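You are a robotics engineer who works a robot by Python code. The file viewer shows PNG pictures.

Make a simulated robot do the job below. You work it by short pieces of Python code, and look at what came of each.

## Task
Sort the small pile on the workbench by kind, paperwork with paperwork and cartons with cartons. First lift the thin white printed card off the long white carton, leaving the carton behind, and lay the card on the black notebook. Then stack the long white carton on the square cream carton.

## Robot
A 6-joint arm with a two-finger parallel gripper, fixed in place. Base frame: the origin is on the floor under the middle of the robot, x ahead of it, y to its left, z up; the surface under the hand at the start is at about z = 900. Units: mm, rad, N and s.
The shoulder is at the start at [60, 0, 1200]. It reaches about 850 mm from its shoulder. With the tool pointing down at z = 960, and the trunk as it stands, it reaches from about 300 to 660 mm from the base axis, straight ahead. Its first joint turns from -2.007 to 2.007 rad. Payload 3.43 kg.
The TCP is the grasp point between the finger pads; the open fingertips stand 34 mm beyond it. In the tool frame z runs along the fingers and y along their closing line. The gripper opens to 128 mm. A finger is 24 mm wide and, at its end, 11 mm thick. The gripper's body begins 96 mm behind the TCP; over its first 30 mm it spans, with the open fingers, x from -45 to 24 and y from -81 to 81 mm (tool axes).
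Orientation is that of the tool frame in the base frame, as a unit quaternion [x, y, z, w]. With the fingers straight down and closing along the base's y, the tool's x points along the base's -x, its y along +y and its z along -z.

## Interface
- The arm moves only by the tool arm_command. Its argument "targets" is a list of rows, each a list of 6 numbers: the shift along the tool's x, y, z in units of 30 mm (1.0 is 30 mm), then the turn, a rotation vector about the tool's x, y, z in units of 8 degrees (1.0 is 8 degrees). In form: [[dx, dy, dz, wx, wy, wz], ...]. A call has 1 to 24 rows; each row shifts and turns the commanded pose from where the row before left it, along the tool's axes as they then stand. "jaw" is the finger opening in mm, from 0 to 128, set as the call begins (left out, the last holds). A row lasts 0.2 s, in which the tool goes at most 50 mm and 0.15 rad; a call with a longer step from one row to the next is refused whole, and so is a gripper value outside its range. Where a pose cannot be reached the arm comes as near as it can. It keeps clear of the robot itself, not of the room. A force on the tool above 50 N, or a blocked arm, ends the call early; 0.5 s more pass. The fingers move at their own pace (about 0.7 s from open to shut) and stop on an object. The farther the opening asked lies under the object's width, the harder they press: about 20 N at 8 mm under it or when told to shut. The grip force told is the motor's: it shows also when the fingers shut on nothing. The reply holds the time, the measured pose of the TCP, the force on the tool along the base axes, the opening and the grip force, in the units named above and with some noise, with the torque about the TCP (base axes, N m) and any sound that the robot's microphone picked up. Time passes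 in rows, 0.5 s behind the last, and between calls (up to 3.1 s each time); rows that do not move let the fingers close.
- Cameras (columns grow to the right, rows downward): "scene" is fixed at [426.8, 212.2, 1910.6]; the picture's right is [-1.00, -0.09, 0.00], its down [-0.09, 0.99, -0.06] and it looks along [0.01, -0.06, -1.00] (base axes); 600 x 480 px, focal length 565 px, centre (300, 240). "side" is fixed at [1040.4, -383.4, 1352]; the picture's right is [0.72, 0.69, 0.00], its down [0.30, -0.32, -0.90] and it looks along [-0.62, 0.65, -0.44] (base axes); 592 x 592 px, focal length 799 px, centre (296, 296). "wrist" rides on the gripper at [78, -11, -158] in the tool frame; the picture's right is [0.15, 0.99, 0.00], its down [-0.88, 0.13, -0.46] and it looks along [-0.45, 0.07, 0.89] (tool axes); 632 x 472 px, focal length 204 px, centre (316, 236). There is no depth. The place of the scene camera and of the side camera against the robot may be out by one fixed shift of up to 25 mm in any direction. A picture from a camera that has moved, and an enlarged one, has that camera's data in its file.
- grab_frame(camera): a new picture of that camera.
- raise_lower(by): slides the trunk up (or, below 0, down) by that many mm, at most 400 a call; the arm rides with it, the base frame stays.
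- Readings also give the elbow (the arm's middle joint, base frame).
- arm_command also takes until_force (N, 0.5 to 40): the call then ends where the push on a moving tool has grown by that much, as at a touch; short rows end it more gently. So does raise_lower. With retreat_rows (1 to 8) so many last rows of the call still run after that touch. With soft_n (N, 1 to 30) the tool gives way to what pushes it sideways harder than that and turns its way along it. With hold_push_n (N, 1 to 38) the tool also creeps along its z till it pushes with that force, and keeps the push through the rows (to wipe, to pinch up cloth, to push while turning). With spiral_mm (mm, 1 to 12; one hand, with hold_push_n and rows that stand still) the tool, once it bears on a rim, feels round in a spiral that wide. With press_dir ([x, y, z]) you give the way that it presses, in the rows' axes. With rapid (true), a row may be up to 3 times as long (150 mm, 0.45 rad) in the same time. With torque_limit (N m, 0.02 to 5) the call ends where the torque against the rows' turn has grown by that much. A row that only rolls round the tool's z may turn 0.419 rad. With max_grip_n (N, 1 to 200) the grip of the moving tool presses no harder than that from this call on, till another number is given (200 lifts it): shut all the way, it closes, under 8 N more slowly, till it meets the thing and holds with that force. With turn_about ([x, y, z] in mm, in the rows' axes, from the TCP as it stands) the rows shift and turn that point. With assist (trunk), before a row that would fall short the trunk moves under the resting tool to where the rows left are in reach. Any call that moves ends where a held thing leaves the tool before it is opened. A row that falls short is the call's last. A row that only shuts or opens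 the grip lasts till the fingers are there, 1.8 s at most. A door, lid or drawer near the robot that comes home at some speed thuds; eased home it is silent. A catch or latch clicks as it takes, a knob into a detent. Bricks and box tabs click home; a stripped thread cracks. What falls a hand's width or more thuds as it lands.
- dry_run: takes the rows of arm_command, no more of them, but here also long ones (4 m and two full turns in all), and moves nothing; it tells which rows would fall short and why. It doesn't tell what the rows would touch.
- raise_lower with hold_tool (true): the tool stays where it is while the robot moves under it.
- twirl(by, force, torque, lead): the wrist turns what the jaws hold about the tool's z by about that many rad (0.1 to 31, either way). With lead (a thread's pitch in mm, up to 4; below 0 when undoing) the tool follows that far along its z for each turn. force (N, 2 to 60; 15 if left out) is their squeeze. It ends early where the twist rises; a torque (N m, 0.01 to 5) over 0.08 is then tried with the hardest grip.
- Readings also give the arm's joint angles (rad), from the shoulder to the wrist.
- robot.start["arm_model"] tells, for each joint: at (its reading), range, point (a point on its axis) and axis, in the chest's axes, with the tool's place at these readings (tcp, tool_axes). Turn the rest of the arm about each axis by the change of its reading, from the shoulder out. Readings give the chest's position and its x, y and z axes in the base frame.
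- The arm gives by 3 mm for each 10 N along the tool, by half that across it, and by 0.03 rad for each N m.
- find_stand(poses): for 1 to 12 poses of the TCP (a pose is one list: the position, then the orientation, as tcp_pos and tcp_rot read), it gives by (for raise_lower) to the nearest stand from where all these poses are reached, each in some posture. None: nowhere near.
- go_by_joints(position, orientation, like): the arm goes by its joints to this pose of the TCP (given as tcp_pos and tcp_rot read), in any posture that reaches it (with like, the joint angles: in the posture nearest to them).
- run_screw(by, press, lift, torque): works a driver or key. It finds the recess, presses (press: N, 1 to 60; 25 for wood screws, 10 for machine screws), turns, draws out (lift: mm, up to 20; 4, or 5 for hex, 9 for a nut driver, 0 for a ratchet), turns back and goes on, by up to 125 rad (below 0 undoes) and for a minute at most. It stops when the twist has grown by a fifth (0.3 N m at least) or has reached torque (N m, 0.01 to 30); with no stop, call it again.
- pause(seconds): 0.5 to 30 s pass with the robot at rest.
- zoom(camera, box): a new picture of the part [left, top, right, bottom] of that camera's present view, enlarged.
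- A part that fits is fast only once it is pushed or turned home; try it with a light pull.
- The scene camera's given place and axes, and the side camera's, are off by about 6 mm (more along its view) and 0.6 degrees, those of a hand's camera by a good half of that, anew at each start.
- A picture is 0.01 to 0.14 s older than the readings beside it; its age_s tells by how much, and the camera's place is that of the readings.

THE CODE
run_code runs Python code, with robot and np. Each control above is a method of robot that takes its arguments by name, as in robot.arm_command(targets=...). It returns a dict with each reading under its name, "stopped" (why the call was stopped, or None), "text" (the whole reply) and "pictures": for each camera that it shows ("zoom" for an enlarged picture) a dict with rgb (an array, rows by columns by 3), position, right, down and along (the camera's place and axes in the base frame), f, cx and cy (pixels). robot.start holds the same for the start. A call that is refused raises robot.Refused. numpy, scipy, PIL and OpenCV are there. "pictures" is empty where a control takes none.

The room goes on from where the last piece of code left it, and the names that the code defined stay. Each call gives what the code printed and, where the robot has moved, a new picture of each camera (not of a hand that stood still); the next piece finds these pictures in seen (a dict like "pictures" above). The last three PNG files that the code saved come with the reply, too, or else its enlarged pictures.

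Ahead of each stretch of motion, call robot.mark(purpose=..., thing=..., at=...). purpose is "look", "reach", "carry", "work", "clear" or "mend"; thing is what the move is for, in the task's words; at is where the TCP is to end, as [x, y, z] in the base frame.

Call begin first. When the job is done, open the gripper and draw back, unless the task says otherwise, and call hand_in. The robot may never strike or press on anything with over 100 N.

Request:
begin()

```text
The code runs in /workdir/runs/start0.
t: 0.0
tcp_pos: [500.9, 98.8, 1193.0]
tcp_rot: [0.0, 1.0, 0.0, 0.0]
force: [0.6, -0.5, 0.3]
wrist_torque: [0.02, -0.03, -0.03]
width: 128.4
finger_force: 0.0
joint angles: [-0.222, 0.398, 0.0, 1.342, 0.0, 1.401, 0.222]
elbow: [205.3, 33.4, 1461.4]
trunk travel left (down, up): [-880.0, 110.0]
chest position: [0.3, 0.2, 1200.5]
chest axes: [[1.0, 0.0, 0.0], [0.0, 1.0, 0.0], [0.0, 0.0, 1.0]]
at 0 s; pictures: scene, wrist, side
```

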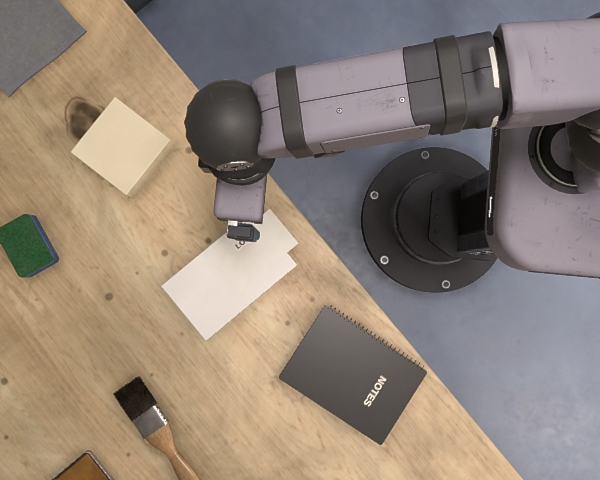

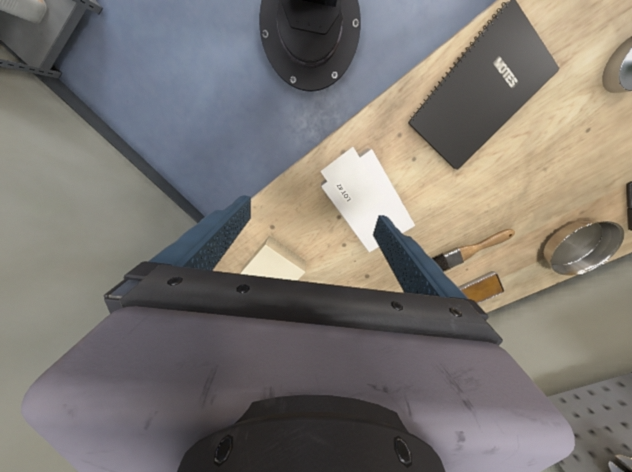

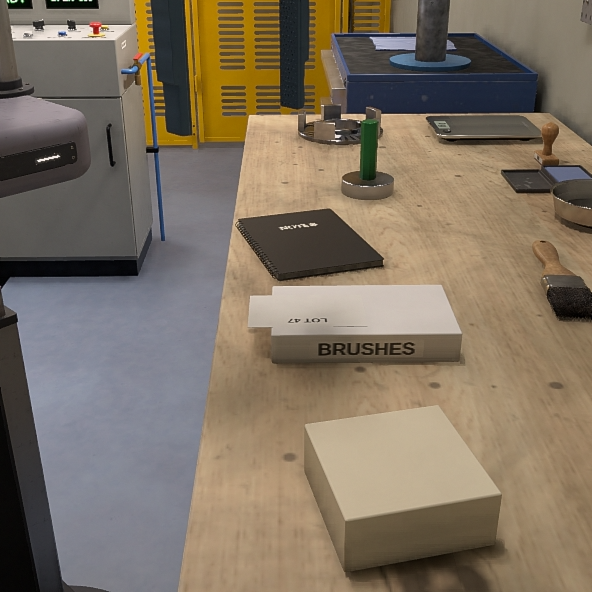

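```python
import json
from PIL import Image
print({k:v for k,v in robot.start.items() if k!='pictures'})
for k,p in robot.start['pictures'].items():
    print(k,{a:b for a,b in p.items() if a!='rgb'})
z1=robot.zoom(camera='side',box=[230,255,350,375])
z2=robot.zoom(camera='scene',box=[150,190,320,350])
z3=robot.zoom(camera='wrist',box=[305,135,425,255])
for z in (z1,z2,z3):
    p=z['pictures']['zoom']
    print(p['rgb'].shape,{a:b for a,b in p.items() if a!='rgb'})
```

```text
{'stopped': None, 'text': 't: 0.0\ntcp_pos: [500.9, 98.8, 1193.0]\ntcp_rot: [0.0, 1.0, 0.0, 0.0]\nforce: [0.6, -0.5, 0.3]\nwrist_torque: [0.02, -0.03, -0.03]\nwidth: 128.4\nfinger_force: 0.0\njoint angles: [-0.222, 0.398, 0.0, 1.342, 0.0, 1.401, 0.222]\nelbow: [205.3, 33.4, 1461.4]\ntrunk travel left (down, up): [-880.0, 110.0]\nchest position: [0.3, 0.2, 1200.5]\nchest axes: [[1.0, 0.0, 0.0], [0.0, 1.0, 0.0], [0.0, 0.0, 1.0]]', 't': 0.0, 'tcp_pos': [500.9, 98.8, 1193.0], 'tcp_rot': [0.0, 1.0, 0.0, 0.0], 'force': [0.6, -0.5, 0.3], 'wrist_torque': [0.02, -0.03, -0.03], 'width': 128.4, 'finger_force': 0.0, 'joint angles': [-0.222, 0.398, 0.0, 1.342, 0.0, 1.401, 0.222], 'elbow': [205.3, 33.4, 1461.4], 'trunk travel left (down, up)': [-880.0, 110.0], 'chest position': [0.3, 0.2, 1200.5], 'chest axes': [[1.0, 0.0, 0.0], [0.0, 1.0, 0.0], [0.0, 0.0, 1.0]], 'arm_model': {'at': [-0.22131, 0.39846, 0.0, 1.34163, 0.0, 1.4015, 0.22131], 'range': [[-1.95477, 1.95477], [-0.31416, 2.70526], [0.0, 0.0], [0.03491, 2.56563], [-2.86234, 2.86234], [-2.00713, 2.00713], [-3.00197, 3.00197]], 'point': [[60.0, 0.0, -100.0], [60.0, 0.0, 0.0], [93.7, 7.6, 82.1], [203.9, 32.4, 260.2], [302.9, 54.7, 278.3], [501.0, 99.2, 243.6], [501.0, 99.2, 173.6]], 'axis': [[0.0, 0.0, -1.0], [-0.2195, 0.9756, 0.0], [0.0, 0.0, 0.0], [-0.2195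, 0.9756, 0.0], [0.9616, 0.2164, -0.1686], [-0.2195, 0.9756, 0.0], [0.0, -0.0001, -1.0]], 'slides': [False, False, False, False, False, False, False], 'tcp': [501.0, 99.2, -7.4], 'tool_axes': [[-1.0, 0.0, 0.0], [0.0, 1.0, -0.0001], [0.0, -0.0001, -1.0]]}}
scene {'position': array([ 426.8,  212.2, 1910.6]), 'right': array([-0.9956, -0.0935,  0.    ]), 'down': array([-0.0933,  0.9936, -0.0643]), 'along': array([ 0.006 , -0.064 , -0.9979]), 'f': 564.8, 'cx': 300.0, 'cy': 240.0, 'age_s': 0.085}
wrist {'position': array([ 422.6,   88.4, 1350.1]), 'right': array([-1.474e-01,  9.890e-01, -2.000e-04]), 'down': array([0.8805, 0.1313, 0.4554]), 'along': array([ 0.4504,  0.0671, -0.8903]), 'f': 204.3, 'cx': 316.0, 'cy': 236.0, 'age_s': 0.028}
side {'position': array([1040.4, -383.4, 1352. ]), 'right': array([0.723 , 0.6908, 0.    ]), 'down': array([ 0.3025, -0.3165, -0.8991]), 'along': array([-0.6211,  0.65  , -0.4378]), 'f': 798.6, 'cx': 296.0, 'cy': 296.0, 'age_s': 0.097}
(592, 592, 3) {'position': array([1040.4, -383.4, 1352. ]), 'right': array([0.723 , 0.6908, 0.    ]), 'down': array([ 0.3025, -0.3165, -0.8991]), 'along': array([-0.6211,  0.65  , -0.4378]), 'f': 3939.8, 'cx': 325.6, 'cy': 202.3, 'age_s': 0.097}
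(480, 600, 3) {'position': array([ 426.8,  212.2, 1910.6]), 'right': array([-0.9956, -0.0935,  0.    ]), 'down': array([-0.0933,  0.9936, -0.0643]), 'along': array([ 0.006 , -0.064 , -0.9979]), 'f': 1694.3, 'cx': 495.0, 'cy': 150.0, 'age_s': 0.085}
(472, 632, 3) {'position': array([ 422.6,   88.4, 1350.1]), 'right': array([-1.474e-01,  9.890e-01, -2.000e-04]), 'down': array([0.8805, 0.1313, 0.4554]), 'along': array([ 0.4504,  0.0671, -0.8903]), 'f': 803.7, 'cx': 123.3, 'cy': 397.3, 'age_s': 0.028}
at 0 s; pictures: 002_zoom.png, 003_zoom.png, 004_zoom.png
```

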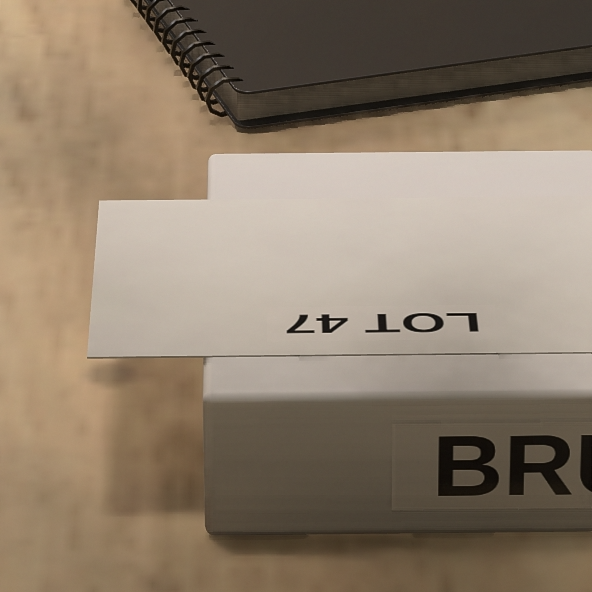

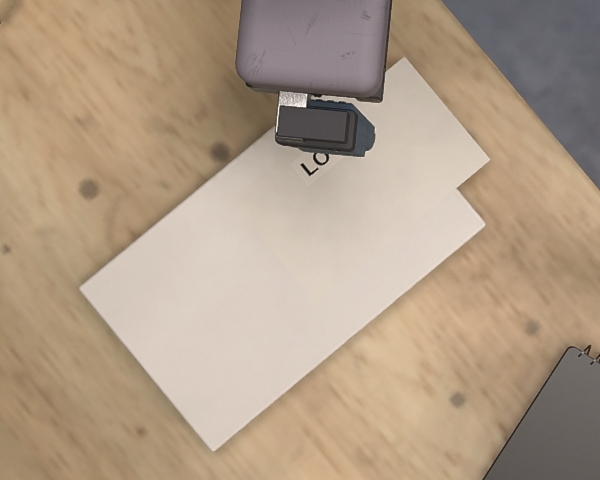

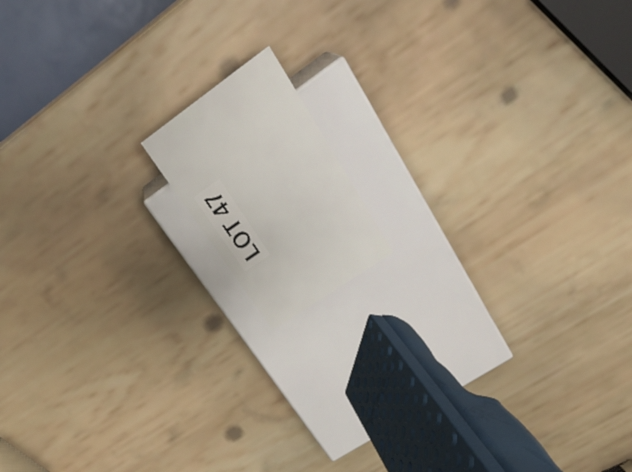

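```python
Z={}
Z['s1']=z1['pictures']['zoom'];Z['c1']=z2['pictures']['zoom'];Z['w1']=z3['pictures']['zoom']
Z['s2']=robot.zoom(camera='side',box=[350,260,470,380])['pictures']['zoom']
Z['s3']=robot.zoom(camera='side',box=[295,380,507,592])['pictures']['zoom']
Z['c3']=robot.zoom(camera='scene',box=[50,90,190,202])['pictures']['zoom']
```

```text
at 0 s; pictures: 005_zoom.png, 006_zoom.png, 007_zoom.png
```

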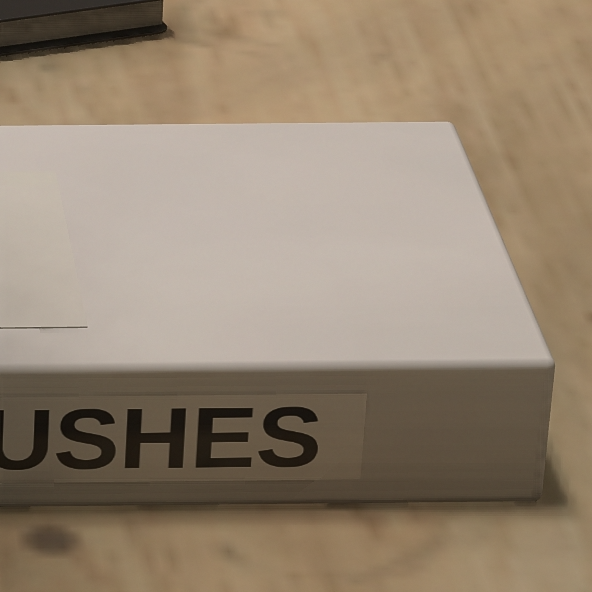

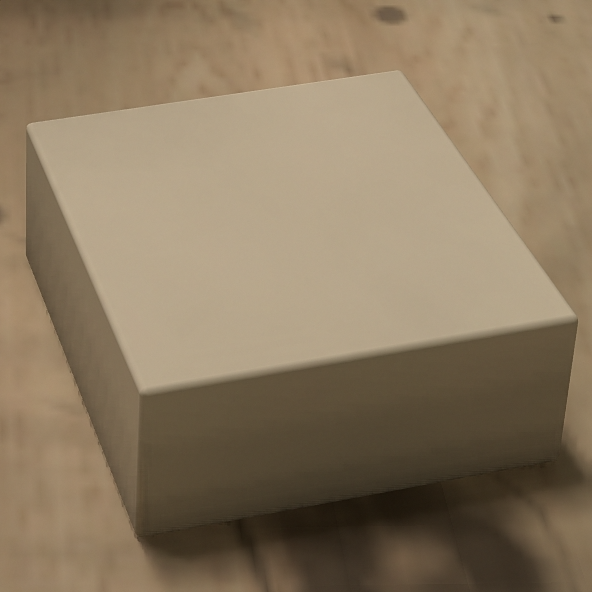

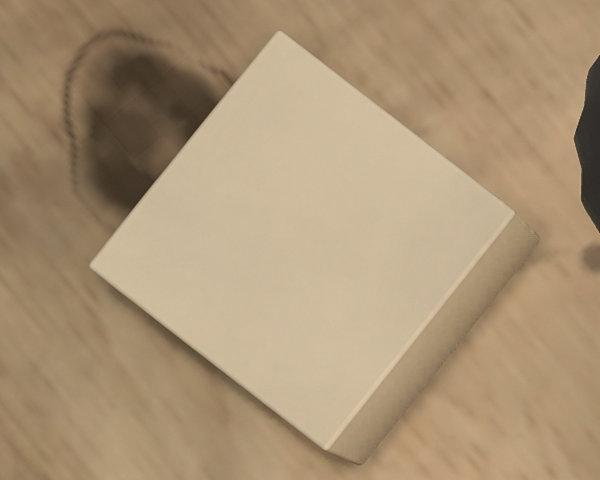

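```python
Z['s4']=robot.zoom(camera='side',box=[225,160,395,330])['pictures']['zoom']
Z['c4']=robot.zoom(camera='scene',box=[255,295,455,455])['pictures']['zoom']
Z['w4']=robot.zoom(camera='wrist',box=[370,0,610,180])['pictures']['zoom']
```

```text
at 0 s; pictures: 008_zoom.png, 009_zoom.png, 010_zoom.png
```

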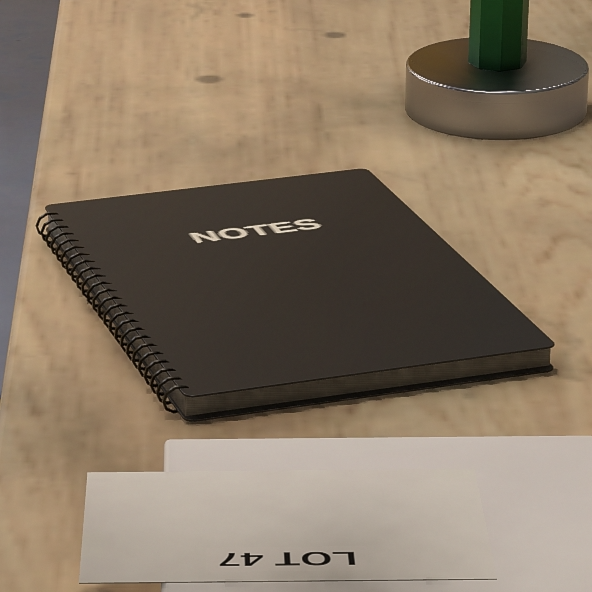

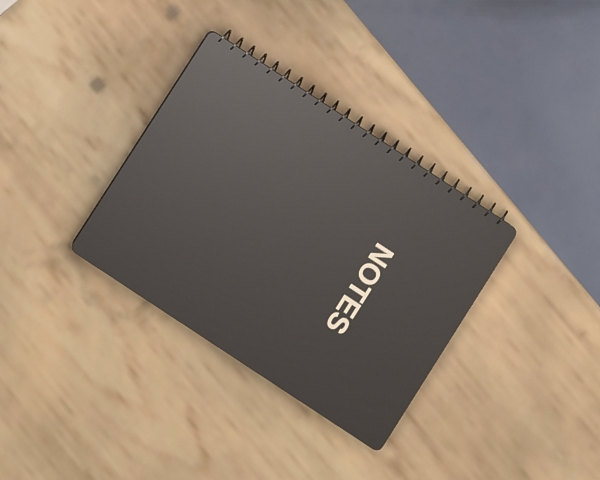

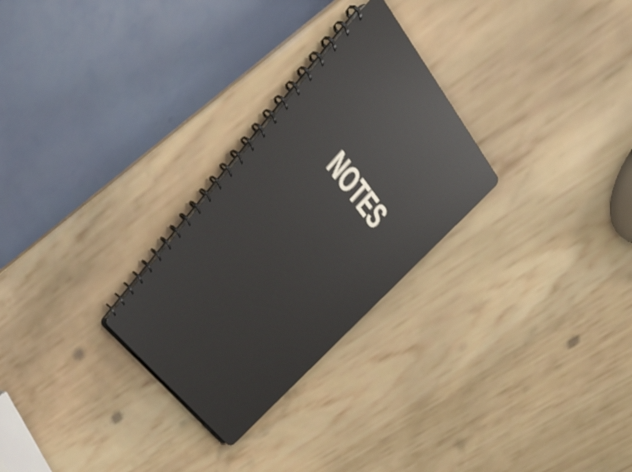

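```python
Z['s5']=robot.zoom(camera='side',box=[140,0,320,180])['pictures']['zoom']
Z['w5']=robot.zoom(camera='wrist',box=[200,180,340,285])['pictures']['zoom']
Z['w6']=robot.zoom(camera='wrist',box=[340,195,480,300])['pictures']['zoom']
```

```text
at 0 s; pictures: 011_zoom.png, 012_zoom.png, 013_zoom.png
```

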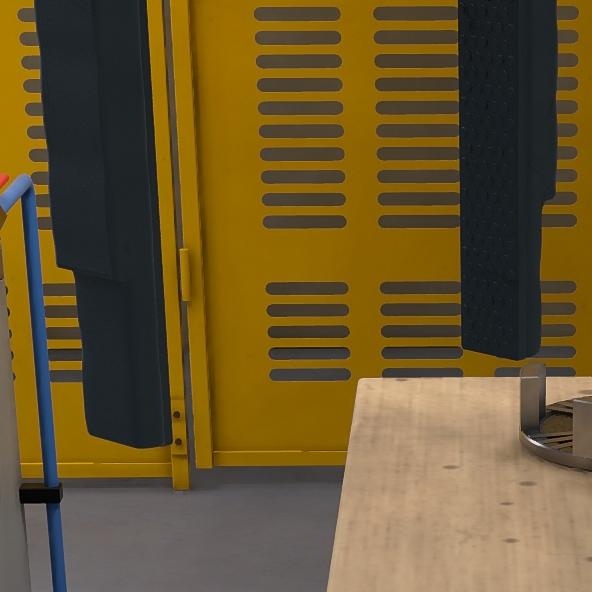

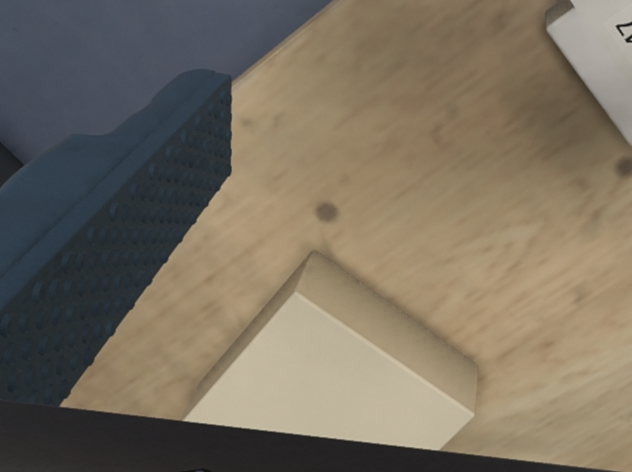

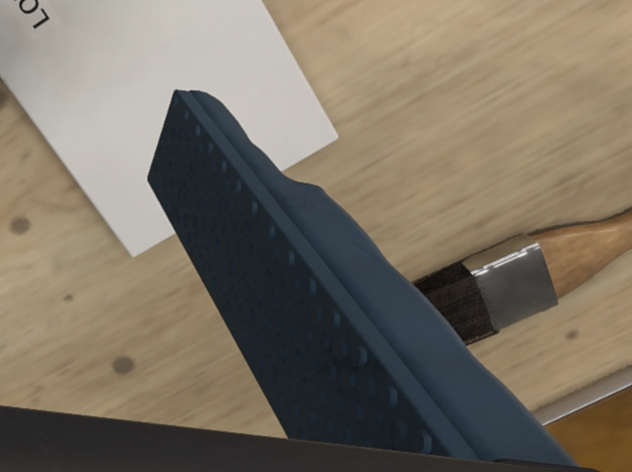

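```python
from scipy.optimize import least_squares
from scipy.spatial.transform import Rotation as Rot
np.set_printoptions(precision=2,suppress=True,linewidth=150)
Z['s0']=robot.start['pictures']['side'];Z['c0']=robot.start['pictures']['scene'];Z['w0']=robot.start['pictures']['wrist']
obs={
'A':[('s1',87,357),('c1',405,57),('w1',141,144)],
'B':[('s1',99,200.5),('c1',490,159),('w1',269,46)],
'C':[('s2',87,326)],'D':[('s2',52,172)],
'E':[('s1',204,395),('w1',144,202)],
'F':[('s1',209,154),('c1',486,224),('w1',344,57)],
'G':[('s2',555,362),('c1',79,288),('w1',334,461)],
'H':[('s2',452,122),('c1',214,452),('w1',513,355)],
'Eb':[('s1',206,533)],'Gb':[('s2',542,500)],
'P1':[('s3',27,123),('c3',515,213),('w5',296,292)],
'P2':[('s3',401,70),('c3',327,450),('w5',474,412)],
'P3':[('s3',578,319),('c3',89,266)],
'P4':[('s3',140,392),('c3',279,30)],
'P1b':[('s3',26,255),('c3',540,237),('w5',313,250)],
'P2b':[('c3',362,465),('w5',478,364)],'P4b':[('s3',138,538)],'P3b':[('s3',560,460)],
'N1':[('s4',186,396),('c4',209,29),('w4',103,321)],
'N2':[('s4',557,346),('c4',70,247),('w4',231,447)],
'N3':[('s4',366,167),('c4',379,452),('w4',500,181)],
'N4':[('s4',44,205),('c4',518,231)],
'N1b':[('s4',187,422)],'N2b':[('s4',555,371)],
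'K1':[('c1',457,400),('w1',509,95)],
'K2':[('c1',89,188),('w1',233,433),('s0',435,385.5)],
'K3':[('c1',220,152),('w1',213,323),('s2',50,540)],
'K4':[('c3',595,258),('w5',327,211),('s0',290,457)],
}
lev={'A':0,'B':0,'C':0,'D':0,'E':1,'F':1,'G':1,'H':1,'P1':2,'P2':2,'P3':2,'P4':2,'N1':3,'N2':3,'N3':3,'N4':3,'K1':4,'K2':4,'K3':4,'K4':4}
names=list(lev)
t0=np.array([500.9,98.8,1193.0])
known=[(t0+[-12,64.2,-34],[('w6',177,89),('s5',463,350)]),(t0+[12,64.2,-34],[('w6',147,179),('s5',518,361)]),
(t0+[-12,-64.2,-34],[('w5',231,76)]),(t0+[12,-64.2,-34],[('w5',231,172),('s5',171,444)])]
def proj(p,X,dp=np.zeros(3),dr=np.zeros(3)):
    M=np.array([p['right'],p['down'],p['along']])@Rot.from_rotvec(dr).as_matrix().T
    q=M@(np.asarray(X)-p['position']-dp)
    return np.array([p['cx']+p['f']*q[0]/q[2],p['cy']+p['f']*q[1]/q[2]])
def ray(p,u,v,dp=np.zeros(3),dr=np.zeros(3)):
    d=p['along']+p['right']*(u-p['cx'])/p['f']+p['down']*(v-p['cy'])/p['f']
    return p['position']+dp,Rot.from_rotvec(dr).apply(d)
def onz(p,u,v,z,dp=np.zeros(3),dr=np.zeros(3)):
    o,d=ray(p,u,v,dp,dr);return o+d*(z-o[2])/d[2]
for X,ol in known:
    for k,u,v in ol: print(k,proj(Z[k],X),u,v)
def unpack(x):
    sh=x[0:3];cam={'s':(sh+x[3:6],x[6:9]),'c':(sh+x[9:12],x[12:15]),'w':(x[15:18],x[18:21])}
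    zs=x[21:26];P={n:np.array([x[26+2*i],x[27+2*i],zs[lev[n]]]) for i,n in enumerate(names)}
    for n in obs:
        if n.endswith('b'):P[n]=np.array([*P[n[:-1]][:2],zs[4]])
    return cam,zs,P
def res(x):
    cam,zs,P=unpack(x);r=[]
    for n,ol in obs.items():
        for k,u,v in ol:
            r+=list((proj(Z[k],P[n],*cam[k[0]])-[u,v])/(1.5 if k[1]!='0' else .7))
    for X,ol in known:
        for k,u,v in ol: r+=list((proj(Z[k],X,*cam[k[0]])-[u,v])/6)
    r+=list(x[0:3]/14)+list(x[3:6]/5)+list(x[6:9]/.008)+list(x[9:12]/5)+list(x[12:15]/.008)+list(x[15:18]/2.5)+list(x[18:21]/.005)
    r+=[(zs[0]-zs[1]-.7)/.5,(zs[4]-900)/8]
    return np.array(r)
z0=[936,935,950,912,900]
x0=np.r_[np.zeros(21),z0,np.concatenate([onz(Z[obs[n][0][0]],*obs[n][0][1:],z0[lev[n]])[:2] for n in names])]
s=least_squares(res,x0,x_scale='jac');cam,zs,P=unpack(s.x)
sd=np.sqrt(np.diag(np.linalg.inv(s.jac.T@s.jac)))
print(s.cost,len(s.fun),np.abs(s.fun).max());print({k:(v[0],np.degrees(v[1])) for k,v in cam.items()});print(zs,sd[21:30])
for n in P:print(n,P[n])
for a,b in ['AB','AC','BD','EF','GH','EG','FH',('P1','P2'),('P2','P3'),('P4','P3'),('P1','P4'),('N1','N2'),('N1','N4'),('N2','N3')]:
    d=P[b]-P[a];print(a,b,np.linalg.norm(d).round(1),np.degrees(np.arctan2(d[1],d[0])).round(1))
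```

```text
w6 [180.35  99.82] 177 89
s5 [441.64 415.29] 463 350
w6 [150.92 193.99] 147 179
s5 [499.65 429.3 ] 518 361
w5 [228.42  84.67] 231 76
w5 [228.1  187.06] 231 172
s5 [157.33 518.97] 171 444
19.444855276978977 161 1.8655683531885727
{'s': (array([  0.92,  -2.27, -18.12]), array([-0.13, -0.07,  0.33])), 'c': (array([  8.2 ,  -4.02, -24.38]), array([ 0.57,  0.23, -0.12])), 'w': (array([ 0.12, -0.49,  4.66]), array([ 0.23, -0.22,  0.04]))}
[936.32 935.57 950.47 913.09 902.19] [1.75 1.76 1.71 2.02 1.96 0.99 0.92 1.05 1.03]
A [492.58 108.86 936.32]
B [439.15 162.16 936.32]
C [581.29 198.23 936.32]
D [527.88 250.58 936.32]
E [521.56 115.16 935.57]
F [438.25 198.58 935.57]
G [661.37 255.1  935.57]
H [577.48 338.36 935.57]
P1 [668.96   9.44 950.47]
P2 [731.72 109.03 950.47]
P3 [831.57  46.06 950.47]
P4 [768.01 -53.7  950.47]
N1 [383.83 262.24 913.09]
N2 [452.11 392.56 913.09]
N3 [267.89 490.04 913.09]
N4 [199.43 359.81 913.09]
K1 [445.24 300.38 902.19]
K2 [669.68 198.36 902.19]
K3 [596.23 169.99 902.19]
K4 [645.87  15.27 902.19]
Eb [521.56 115.16 902.19]
Gb [661.37 255.1  902.19]
P1b [668.96   9.44 902.19]
P2b [731.72 109.03 902.19]
P4b [768.01 -53.7  902.19]
P3b [831.57  46.06 902.19]
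N1b [383.83 262.24 902.19]
N2b [452.11 392.56 902.19]
A B 75.5 135.1
A C 125.9 45.2
B D 125.3 44.9
E F 117.9 135.0
G H 118.2 135.2
E G 197.8 45.0
F H 197.3 45.1
P1 P2 117.7 57.8
P2 P3 118.0 -32.2
P4 P3 118.3 57.5
P1 P4 117.5 -32.5
N1 N2 147.1 62.3
N1 N4 208.6 152.1
N2 N3 208.4 152.1
at 0 s; pictures: none, as the robot has not moved
```

```python
def Rt(yaw,tilt=0):
    a,t=np.radians([yaw,tilt]);u=np.array([np.cos(a),np.sin(a),0]);y=np.array([-np.sin(a),np.cos(a),0])
    z=u*np.sin(t)+np.array([0,0,-np.cos(t)]);return Rot.from_matrix(np.c_[np.cross(y,z),y,z])
def U(a):return np.array([np.cos(np.radians(a)),np.sin(np.radians(a)),0])
ez=np.array([0,0,1.])
def rows_for(p,R,poses):
    rows=[]
    for q,S in poses:
        rows.append([float(v) for v in np.r_[R.inv().apply(q-p)/30,np.degrees((R.inv()*S).as_rotvec())/8]]);p,R=q,S
    return rows
def ease(n):
    t=np.arange(1,n+1)/n;return .25*t+.75*(.5-.5*np.cos(np.pi*t))
def line(p,R,q,S,n):
    rv=(R.inv()*S).as_rotvec();return [(p+(q-p)*s,R*Rot.from_rotvec(rv*s)) for s in ease(n)]
def pose(r):return np.array(r['tcp_pos']),Rot.from_quat(r['tcp_rot'])
def pl(p,R):return [float(v) for v in np.r_[p,R.as_quat()]]
cardend=(P['A']+P['B'])/2
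g1=cardend+U(45)*8.5+ez*(34-6)
nbc=(P['N1']+P['N2']+P['N3']+P['N4'])/4
pl1=nbc+U(62.2)*(3-54.2)+ez*35
lc=(P['E']+P['F']+P['G']+P['H'])/4;cc=(P['P1']+P['P2']+P['P3']+P['P4'])/4
print(g1,pl1,lc,cc)
print(robot.find_stand(poses=[pl(g1,Rt(45)),pl(pl1,Rt(62.2))])['text'])
for tilt in (20,25,30,35,40,45):
  for yaw in (57.6,2,-32.4):
    def tcp(c,zb,yaw):
        R=Rt(yaw,tilt);zt=R.apply([0,0,1]);ztip=zb+5+12*np.sin(np.radians(tilt));L=(zb+33.4-ztip)/np.cos(np.radians(tilt))
        patch=np.array([c[0],c[1],ztip-zt[2]*L/2]);return patch-zt*(34-L/2),R
    a=tcp(lc,902.2,45);b=tcp(cc,950.5,yaw)
    print(tilt,yaw,a[0],b[0],robot.find_stand(poses=[pl(*a),pl(*b),pl(b[0]+ez*30,b[1])])['text'].replace('\n',' | '))
```

```text
[471.88 141.52 964.32] [301.94 330.87 948.09] [549.67 226.8  935.57] [750.07  27.71 950.47]
by: 0.0
20 57.6 [544.57 221.7  943.25] [746.21  21.62 991.55] by: None
20 2 [544.57 221.7  943.25] [742.86  27.45 991.55] by: None
20 -32.4 [544.57 221.7  943.25] [743.98  31.57 991.55] by: None
25 57.6 [543.35 220.48 943.09] [745.28  20.17 991.39] by: None
25 2 [543.35 220.48 943.09] [741.14  27.39 991.39] by: None
25 -32.4 [543.35 220.48 943.09] [742.53  32.49 991.39] by: None
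30 57.6 [542.22 219.35 942.64] [744.42  18.81 990.94] by: None
30 2 [542.22 219.35 942.64] [739.54  27.34 990.94] by: 0.0
30 -32.4 [542.22 219.35 942.64] [741.17  33.35 990.94] by: None
35 57.6 [541.2  218.34 941.93] [743.65  17.6  990.23] by: None
35 2 [541.2  218.34 941.93] [738.11  27.29 990.23] by: 0.0
35 -32.4 [541.2  218.34 941.93] [739.96  34.12 990.23] by: 0.0
40 57.6 [540.35 217.48 940.96] [743.01  16.58 989.26] by: None
40 2 [540.35 217.48 940.96] [736.9   27.25 989.26] by: 0.0
40 -32.4 [540.35 217.48 940.96] [738.94  34.77 989.26] by: 0.0
45 57.6 [539.71 216.84 939.73] [742.52  15.81 988.03] by: None
45 2 [539.71 216.84 939.73] [735.99  27.21 988.03] by: 0.0
45 -32.4 [539.71 216.84 939.73] [738.18  35.25 988.03] by: 0.0
at 0 s; pictures: scene, wrist, side
```

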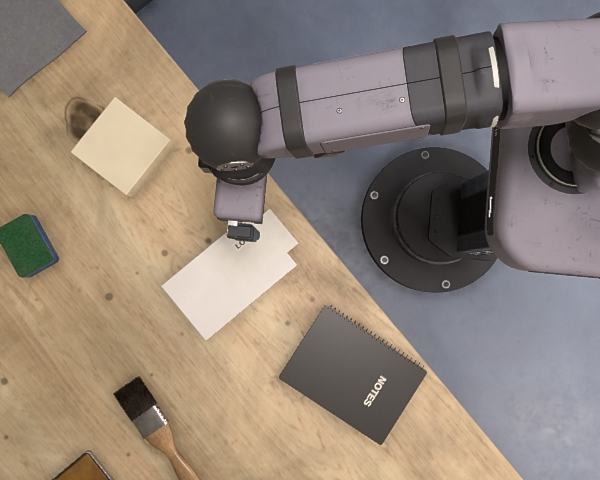

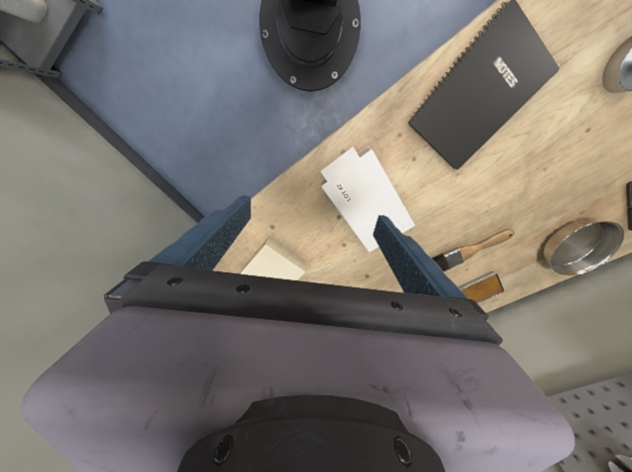

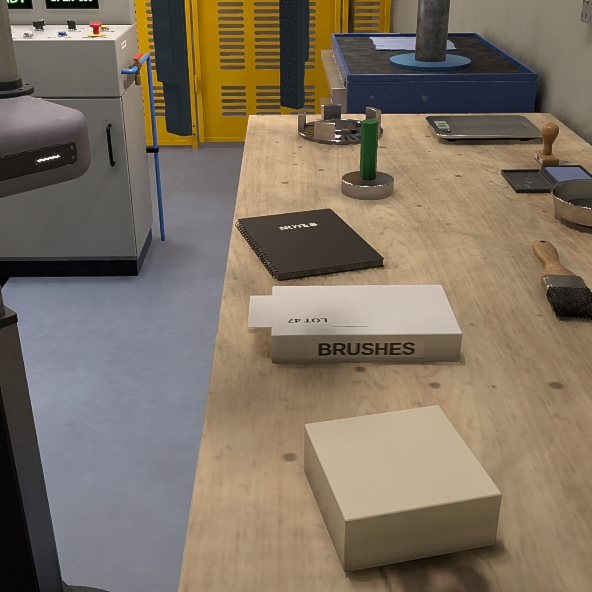

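```python
cp,cR=pose(robot.start)
def go(poses,**kw):
    global cp,cR,last
    rows=rows_for(cp,cR,poses)
    last=robot.arm_command(targets=rows,**kw)
    if last['stopped']: cp,cR=pose(last)
    else: cp,cR=poses[-1]
    p,R=pose(last)
    print(last['text']);print('stopped',last['stopped'],'err',p-poses[-1][0],np.degrees((R*poses[-1][1].inv()).as_rotvec()))
    return last
path=line(cp,cR,g1+ez*26,Rt(45),9)
d=robot.dry_run(targets=rows_for(cp,cR,path));print(d['text'])
robot.mark(purpose='reach',thing='thin white printed card',at=[float(v) for v in g1])
r1=go(path,jaw=92)
```

```text
every row is in reach
t: 2.2
tcp_pos: [474.2, 142.3, 991.3]
tcp_rot: [-0.385, 0.923, -0.001, -0.002]
force: [0.5, -0.2, -0.2]
wrist_torque: [0.03, 0.02, -0.03]
width: 91.7
finger_force: 0.1
joint angles: [-0.333, 0.595, 0.0, 1.744, -0.002, 0.805, -0.456]
elbow: [246.7, 64.2, 1427.2]
joints allow a turn about the tool's z of: [3.316, -2.443]
trunk travel left (down, up): [-880.0, 110.0]
chest position: [0.5, 0.2, 1200.5]
chest axes: [[1.0, 0.0, -0.0002], [0.0, 1.0, 0.0], [0.0002, 0.0, 1.0]]
stopped None err [2.32 0.78 0.98] [-0.19  0.17  0.28]
at 2 s; pictures: scene, wrist, side
```

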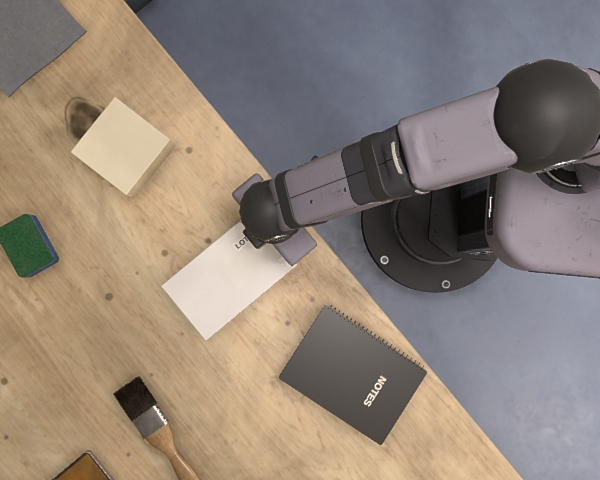

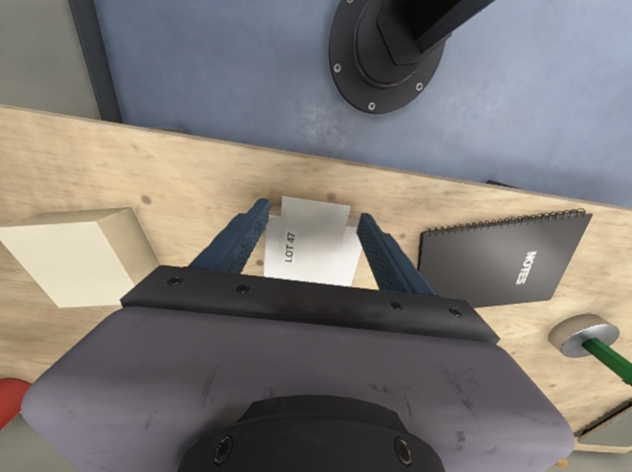

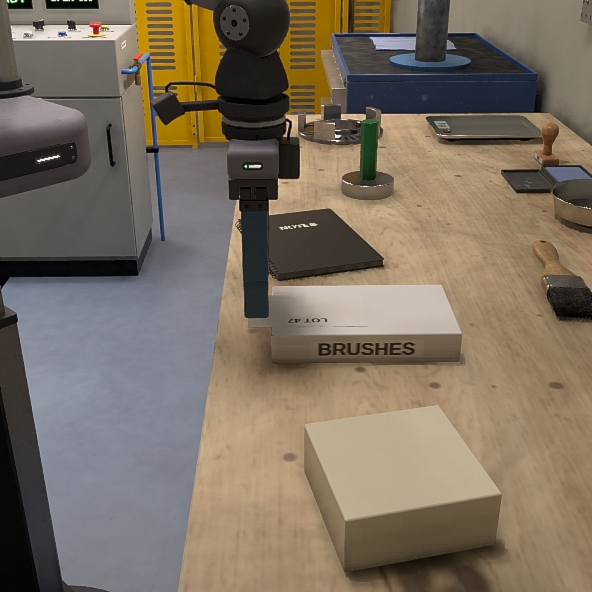

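```python
a=robot.zoom(camera='wrist',box=[245,170,385,275]);Z['w7']=a['pictures']['zoom']
Z['s7']=robot.zoom(camera='side',box=[210,265,310,365])['pictures']['zoom']
print(a['text']);print({k:v for k,v in Z['w7'].items() if k!='rgb'})
for n in 'ABEF':print(n,proj(Z['w7'],P[n]),proj(Z['s7'],P[n],*cam['s']))
p,R=pose(r1)
for sx in (12,-12):
    for sy in (-45.9,45.9,-56.9):
        X=p+R.apply([sx,sy,34]);print(sx,sy,X,proj(Z['w7'],X),proj(Z['s7'],X,*cam['s']))
```

```text
4.50 times; it has an f, cx and cy of its own
{'position': array([ 427.3,   80.8, 1148.8]), 'right': array([-0.81,  0.59, -0.  ]), 'down': array([0.53, 0.72, 0.45]), 'along': array([ 0.27,  0.36, -0.89]), 'f': 918.5, 'cx': 320.5, 'cy': 296.7, 'age_s': 0.052}
A [168.21 120.85] [222.98 368.99]
B [479.95 167.  ] [237.19 181.55]
E [ 96.21 207.6 ] [363.11 415.29]
F [557.26 273.32] [369.87 124.91]
12 -45.9 [498.27 101.36 957.37] [110.74 136.27] [210.29 287.6 ]
12 45.9 [433.04 165.95 957.34] [527.2  195.65] [227.01  66.45]
12 -56.9 [506.09  93.62 957.37] [ 59.09 128.9 ] [208.06 317.12]
-12 -45.9 [515.16 118.42 957.26] [106.05 237.86] [348.89 286.67]
-12 45.9 [449.93 183.01 957.23] [501.56 291.33] [352.93  65.73]
-12 -56.9 [522.98 110.68 957.26] [ 57.08 231.25] [348.35 316.16]
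at 2 s; pictures: 037_zoom.png, 038_zoom.png
```

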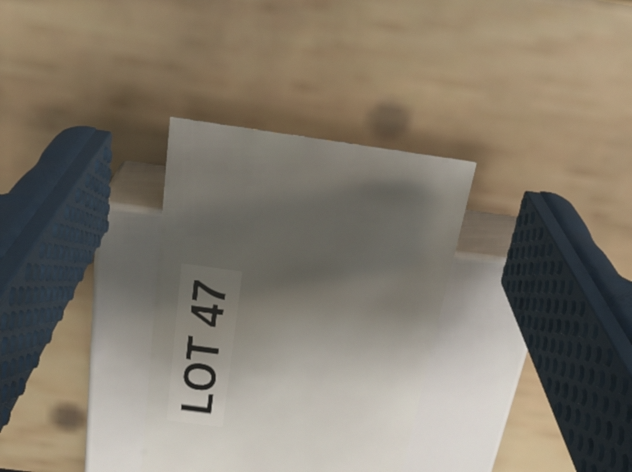

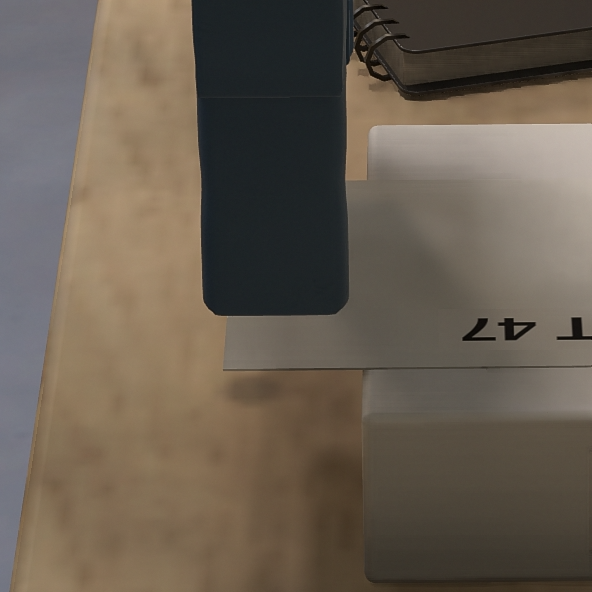

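```python
cp=pose(r1)[0]
r2=go(line(cp,cR,g1,Rt(45),4))
Z['w8']=robot.zoom(camera='wrist',box=[245,170,385,275])['pictures']['zoom']
Z['s8']=robot.zoom(camera='side',box=[210,265,310,365])['pictures']['zoom']
```

```text
t: 3.4
tcp_pos: [469.1, 141.5, 963.7]
tcp_rot: [-0.383, 0.924, 0.0, -0.001]
force: [-0.7, -0.7, 0.4]
wrist_torque: [-0.01, -0.03, -0.03]
width: 91.7
finger_force: 0.0
joint angles: [-0.333, 0.642, 0.0, 1.773, -0.002, 0.73, -0.454]
elbow: [255.8, 65.7, 1417.9]
joints allow a turn about the tool's z of: [3.316, -2.443]
trunk travel left (down, up): [-880.0, 110.0]
chest position: [0.3, 0.2, 1200.5]
chest axes: [[1.0, 0.0, 0.0], [0.0, 1.0, 0.0], [0.0, 0.0, 1.0]]
stopped None err [-2.78 -0.02 -0.62] [-0.04  0.11  0.03]
at 3 s; pictures: scene, wrist, side, 040_zoom.png, 041_zoom.png
```

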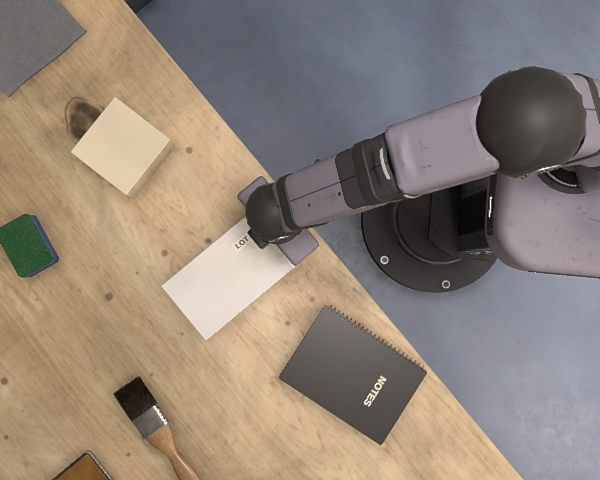

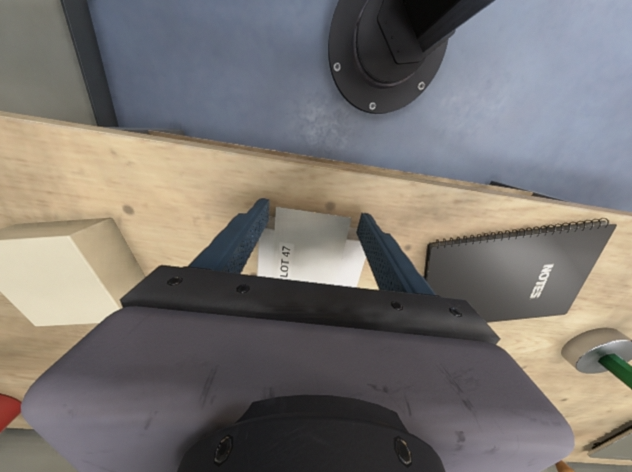

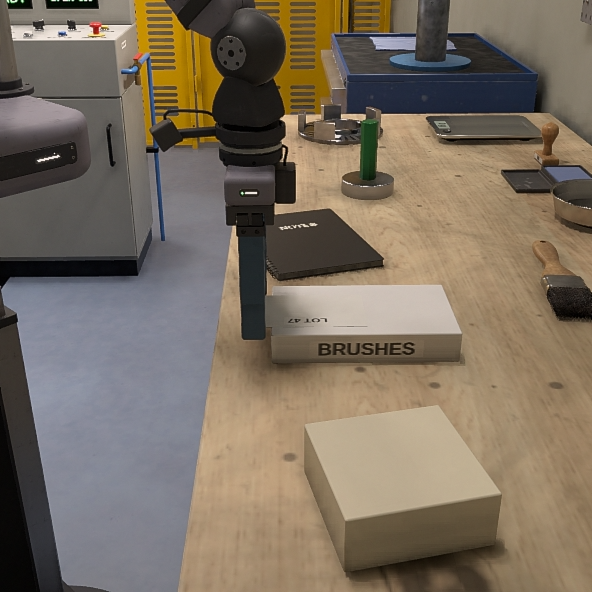

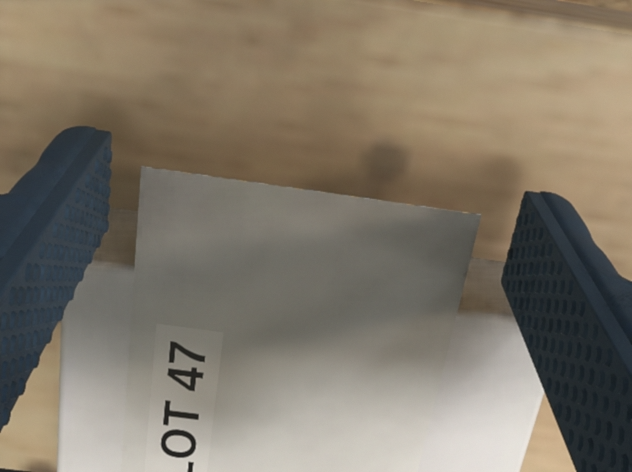

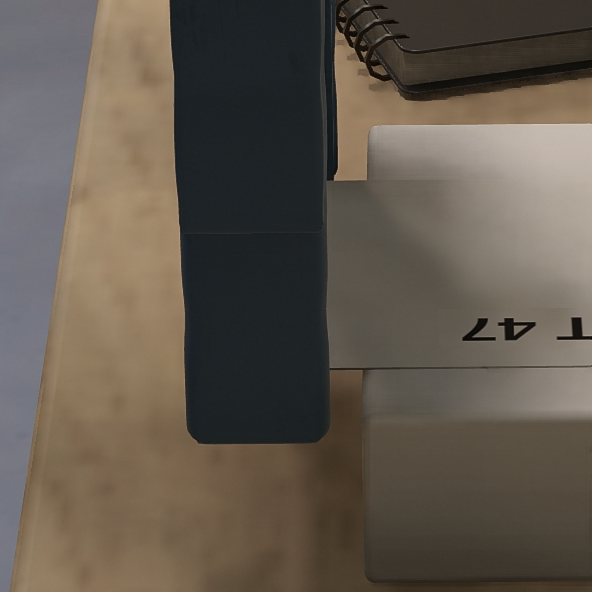

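```python
cp=g1-(pose(r1)[0]-(g1+ez*26))
def tri(l):
    A=np.zeros((3,3));b=np.zeros(3)
    for o,d in l:
        d=d/np.linalg.norm(d);M=np.eye(3)-np.outer(d,d);A+=M;b+=M@o
    return np.linalg.solve(A,b)
p,R=pose(r2)
print(Z['w8']['position'],R.inv().apply(Z['w8']['position']-p),seen['wrist']['position'])
for z in (935,936.3,938):
    a=onz(Z['w8'],141,166,z);b=onz(Z['w8'],481,214,z)
    print(z,a,b,np.linalg.norm(a-b),R.inv().apply(a-p),R.inv().apply(b-p))
for uv in [(111,131),(526,191),(108,228),(502,282)]:
    print(R.inv().apply(onz(Z['w8'],*uv,p[2]-34)-p))
print(cp)
```

```text
[ 422.9   79.7 1122.3] [  76.67  -10.87 -158.47] [ 422.9   79.7 1122.3]
935 [491.99 108.48 935.  ] [439.52 161.02 935.  ] 74.25634039548287 [  7.13 -39.55  28.68] [ 7.05 34.7  28.74]
936.3 [491.51 108.28 936.3 ] [439.4  160.45 936.3 ] 73.74094668211328 [  7.61 -39.36  27.38] [ 7.53 34.39 27.44]
938 [490.88 108.02 938.  ] [439.25 159.71 938.  ] 73.06697028770687 [  8.24 -39.1   25.69] [ 8.16 33.97 25.74]
[ 12.13 -47.23  33.99]
[11.92 44.65 34.06]
[-10.69 -46.9   33.94]
[-10.86  44.68  34.01]
[469.55 140.73 963.34]
at 3 s; pictures: none, as the robot has not moved
```

```python
q=cp+U(45)*1.7-U(135)*1.2
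r3=go([(q,cR)]*6,jaw=69,max_grip_n=4)
Z['w9']=robot.zoom(camera='wrist',box=[245,170,385,275])['pictures']['zoom']
Z['s9']=robot.zoom(camera='side',box=[225,240,385,400])['pictures']['zoom']
```

```text
t: 4.8
tcp_pos: [470.3, 141.7, 963.5]
tcp_rot: [-0.383, 0.924, 0.0, -0.001]
force: [0.0, 0.3, -0.7]
mean force: [0.18, -0.07, -0.05]
wrist_torque: [0.01, -0.04, 0.02]
width: 75.6
finger_force: 5.4
joint angles: [-0.332, 0.646, 0.0, 1.763, -0.002, 0.733, -0.456]
elbow: [253.2, 67.9, 1416.3]
joints allow a turn about the tool's z of: [3.491, -2.443]
trunk travel left (down, up): [-880.0, 110.0]
chest position: [0.4, 0.2, 1200.5]
chest axes: [[1.0, 0.0, -0.0001], [0.0, 1.0, 0.0], [0.0001, 0.0, 1.0]]
stopped None err [-1.3   0.61  0.16] [-0.04  0.11  0.03]
at 5 s; pictures: scene, wrist, side, 044_zoom.png, 045_zoom.png
```

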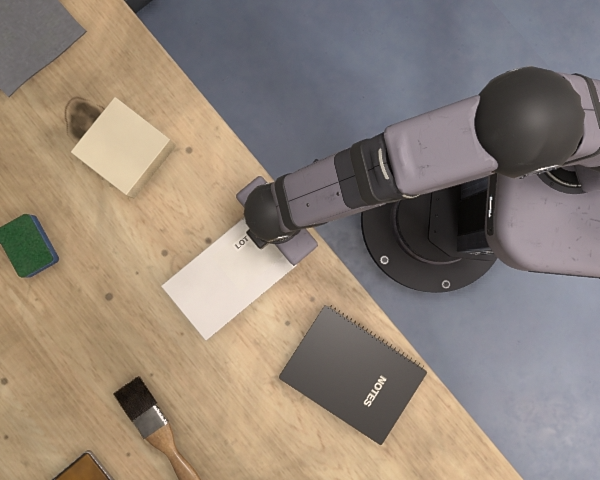

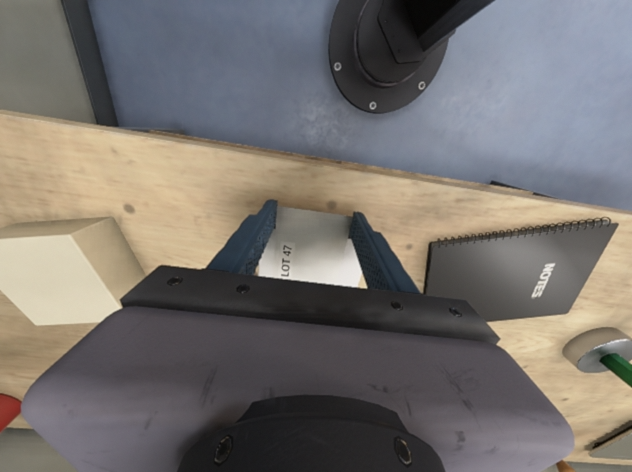

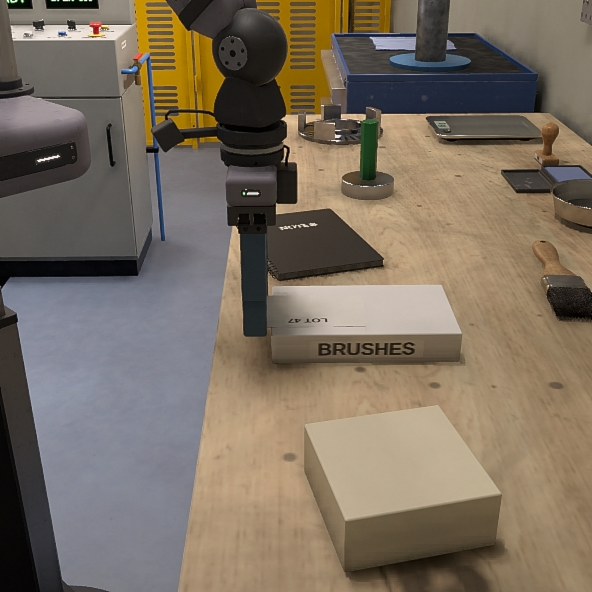

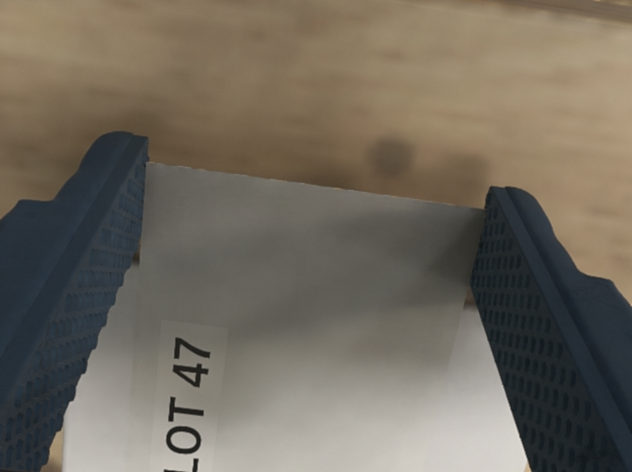

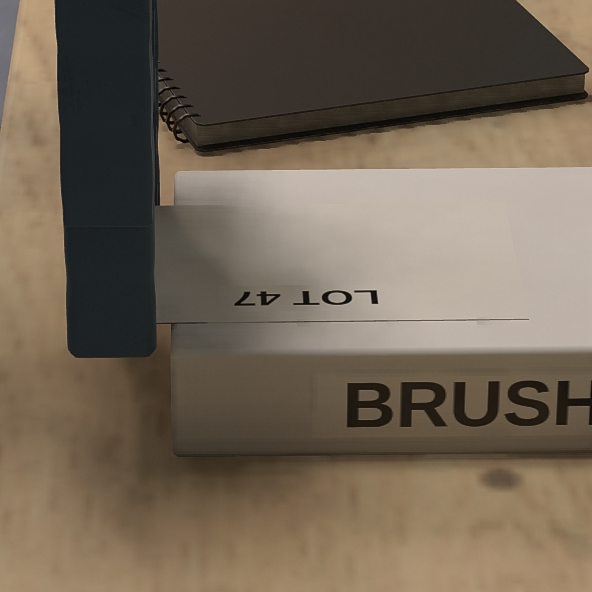

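```python
p3,R3=pose(r3)
cardc=(P['A']+P['B']+P['C']+P['D'])/4
off=(cardc-p3)@U(45);print(off)
pl1=nbc+U(62.2)*(4.5-off)+ez*35
robot.mark(purpose='carry',thing='thin white printed card',at=[float(v) for v in pl1])
r4=go(line(cp,cR,cp+ez*40,cR,4))
Z['s10']=robot.zoom(camera='side',box=[225,220,385,380])['pictures']['zoom']
```

```text
55.28269100444627
t: 6.1
tcp_pos: [470.9, 141.7, 1003.6]
tcp_rot: [-0.384, 0.923, 0.0, -0.001]
force: [0.3, 0.2, 0.6]
wrist_torque: [-0.01, 0.01, 0.03]
width: 75.4
finger_force: 5.4
joint angles: [-0.333, 0.564, 0.0, 1.747, -0.002, 0.833, -0.454]
elbow: [238.6, 61.3, 1432.3]
joints allow a turn about the tool's z of: [3.316, -2.443]
trunk travel left (down, up): [-880.0, 110.0]
chest position: [0.3, 0.2, 1200.5]
chest axes: [[1.0, 0.0, 0.0], [0.0, 1.0, 0.0], [0.0, 0.0, 1.0]]
stopped None err [-0.7   0.61  0.26] [-0.04  0.11  0.18]
at 6 s; pictures: scene, wrist, side, 048_zoom.png
```

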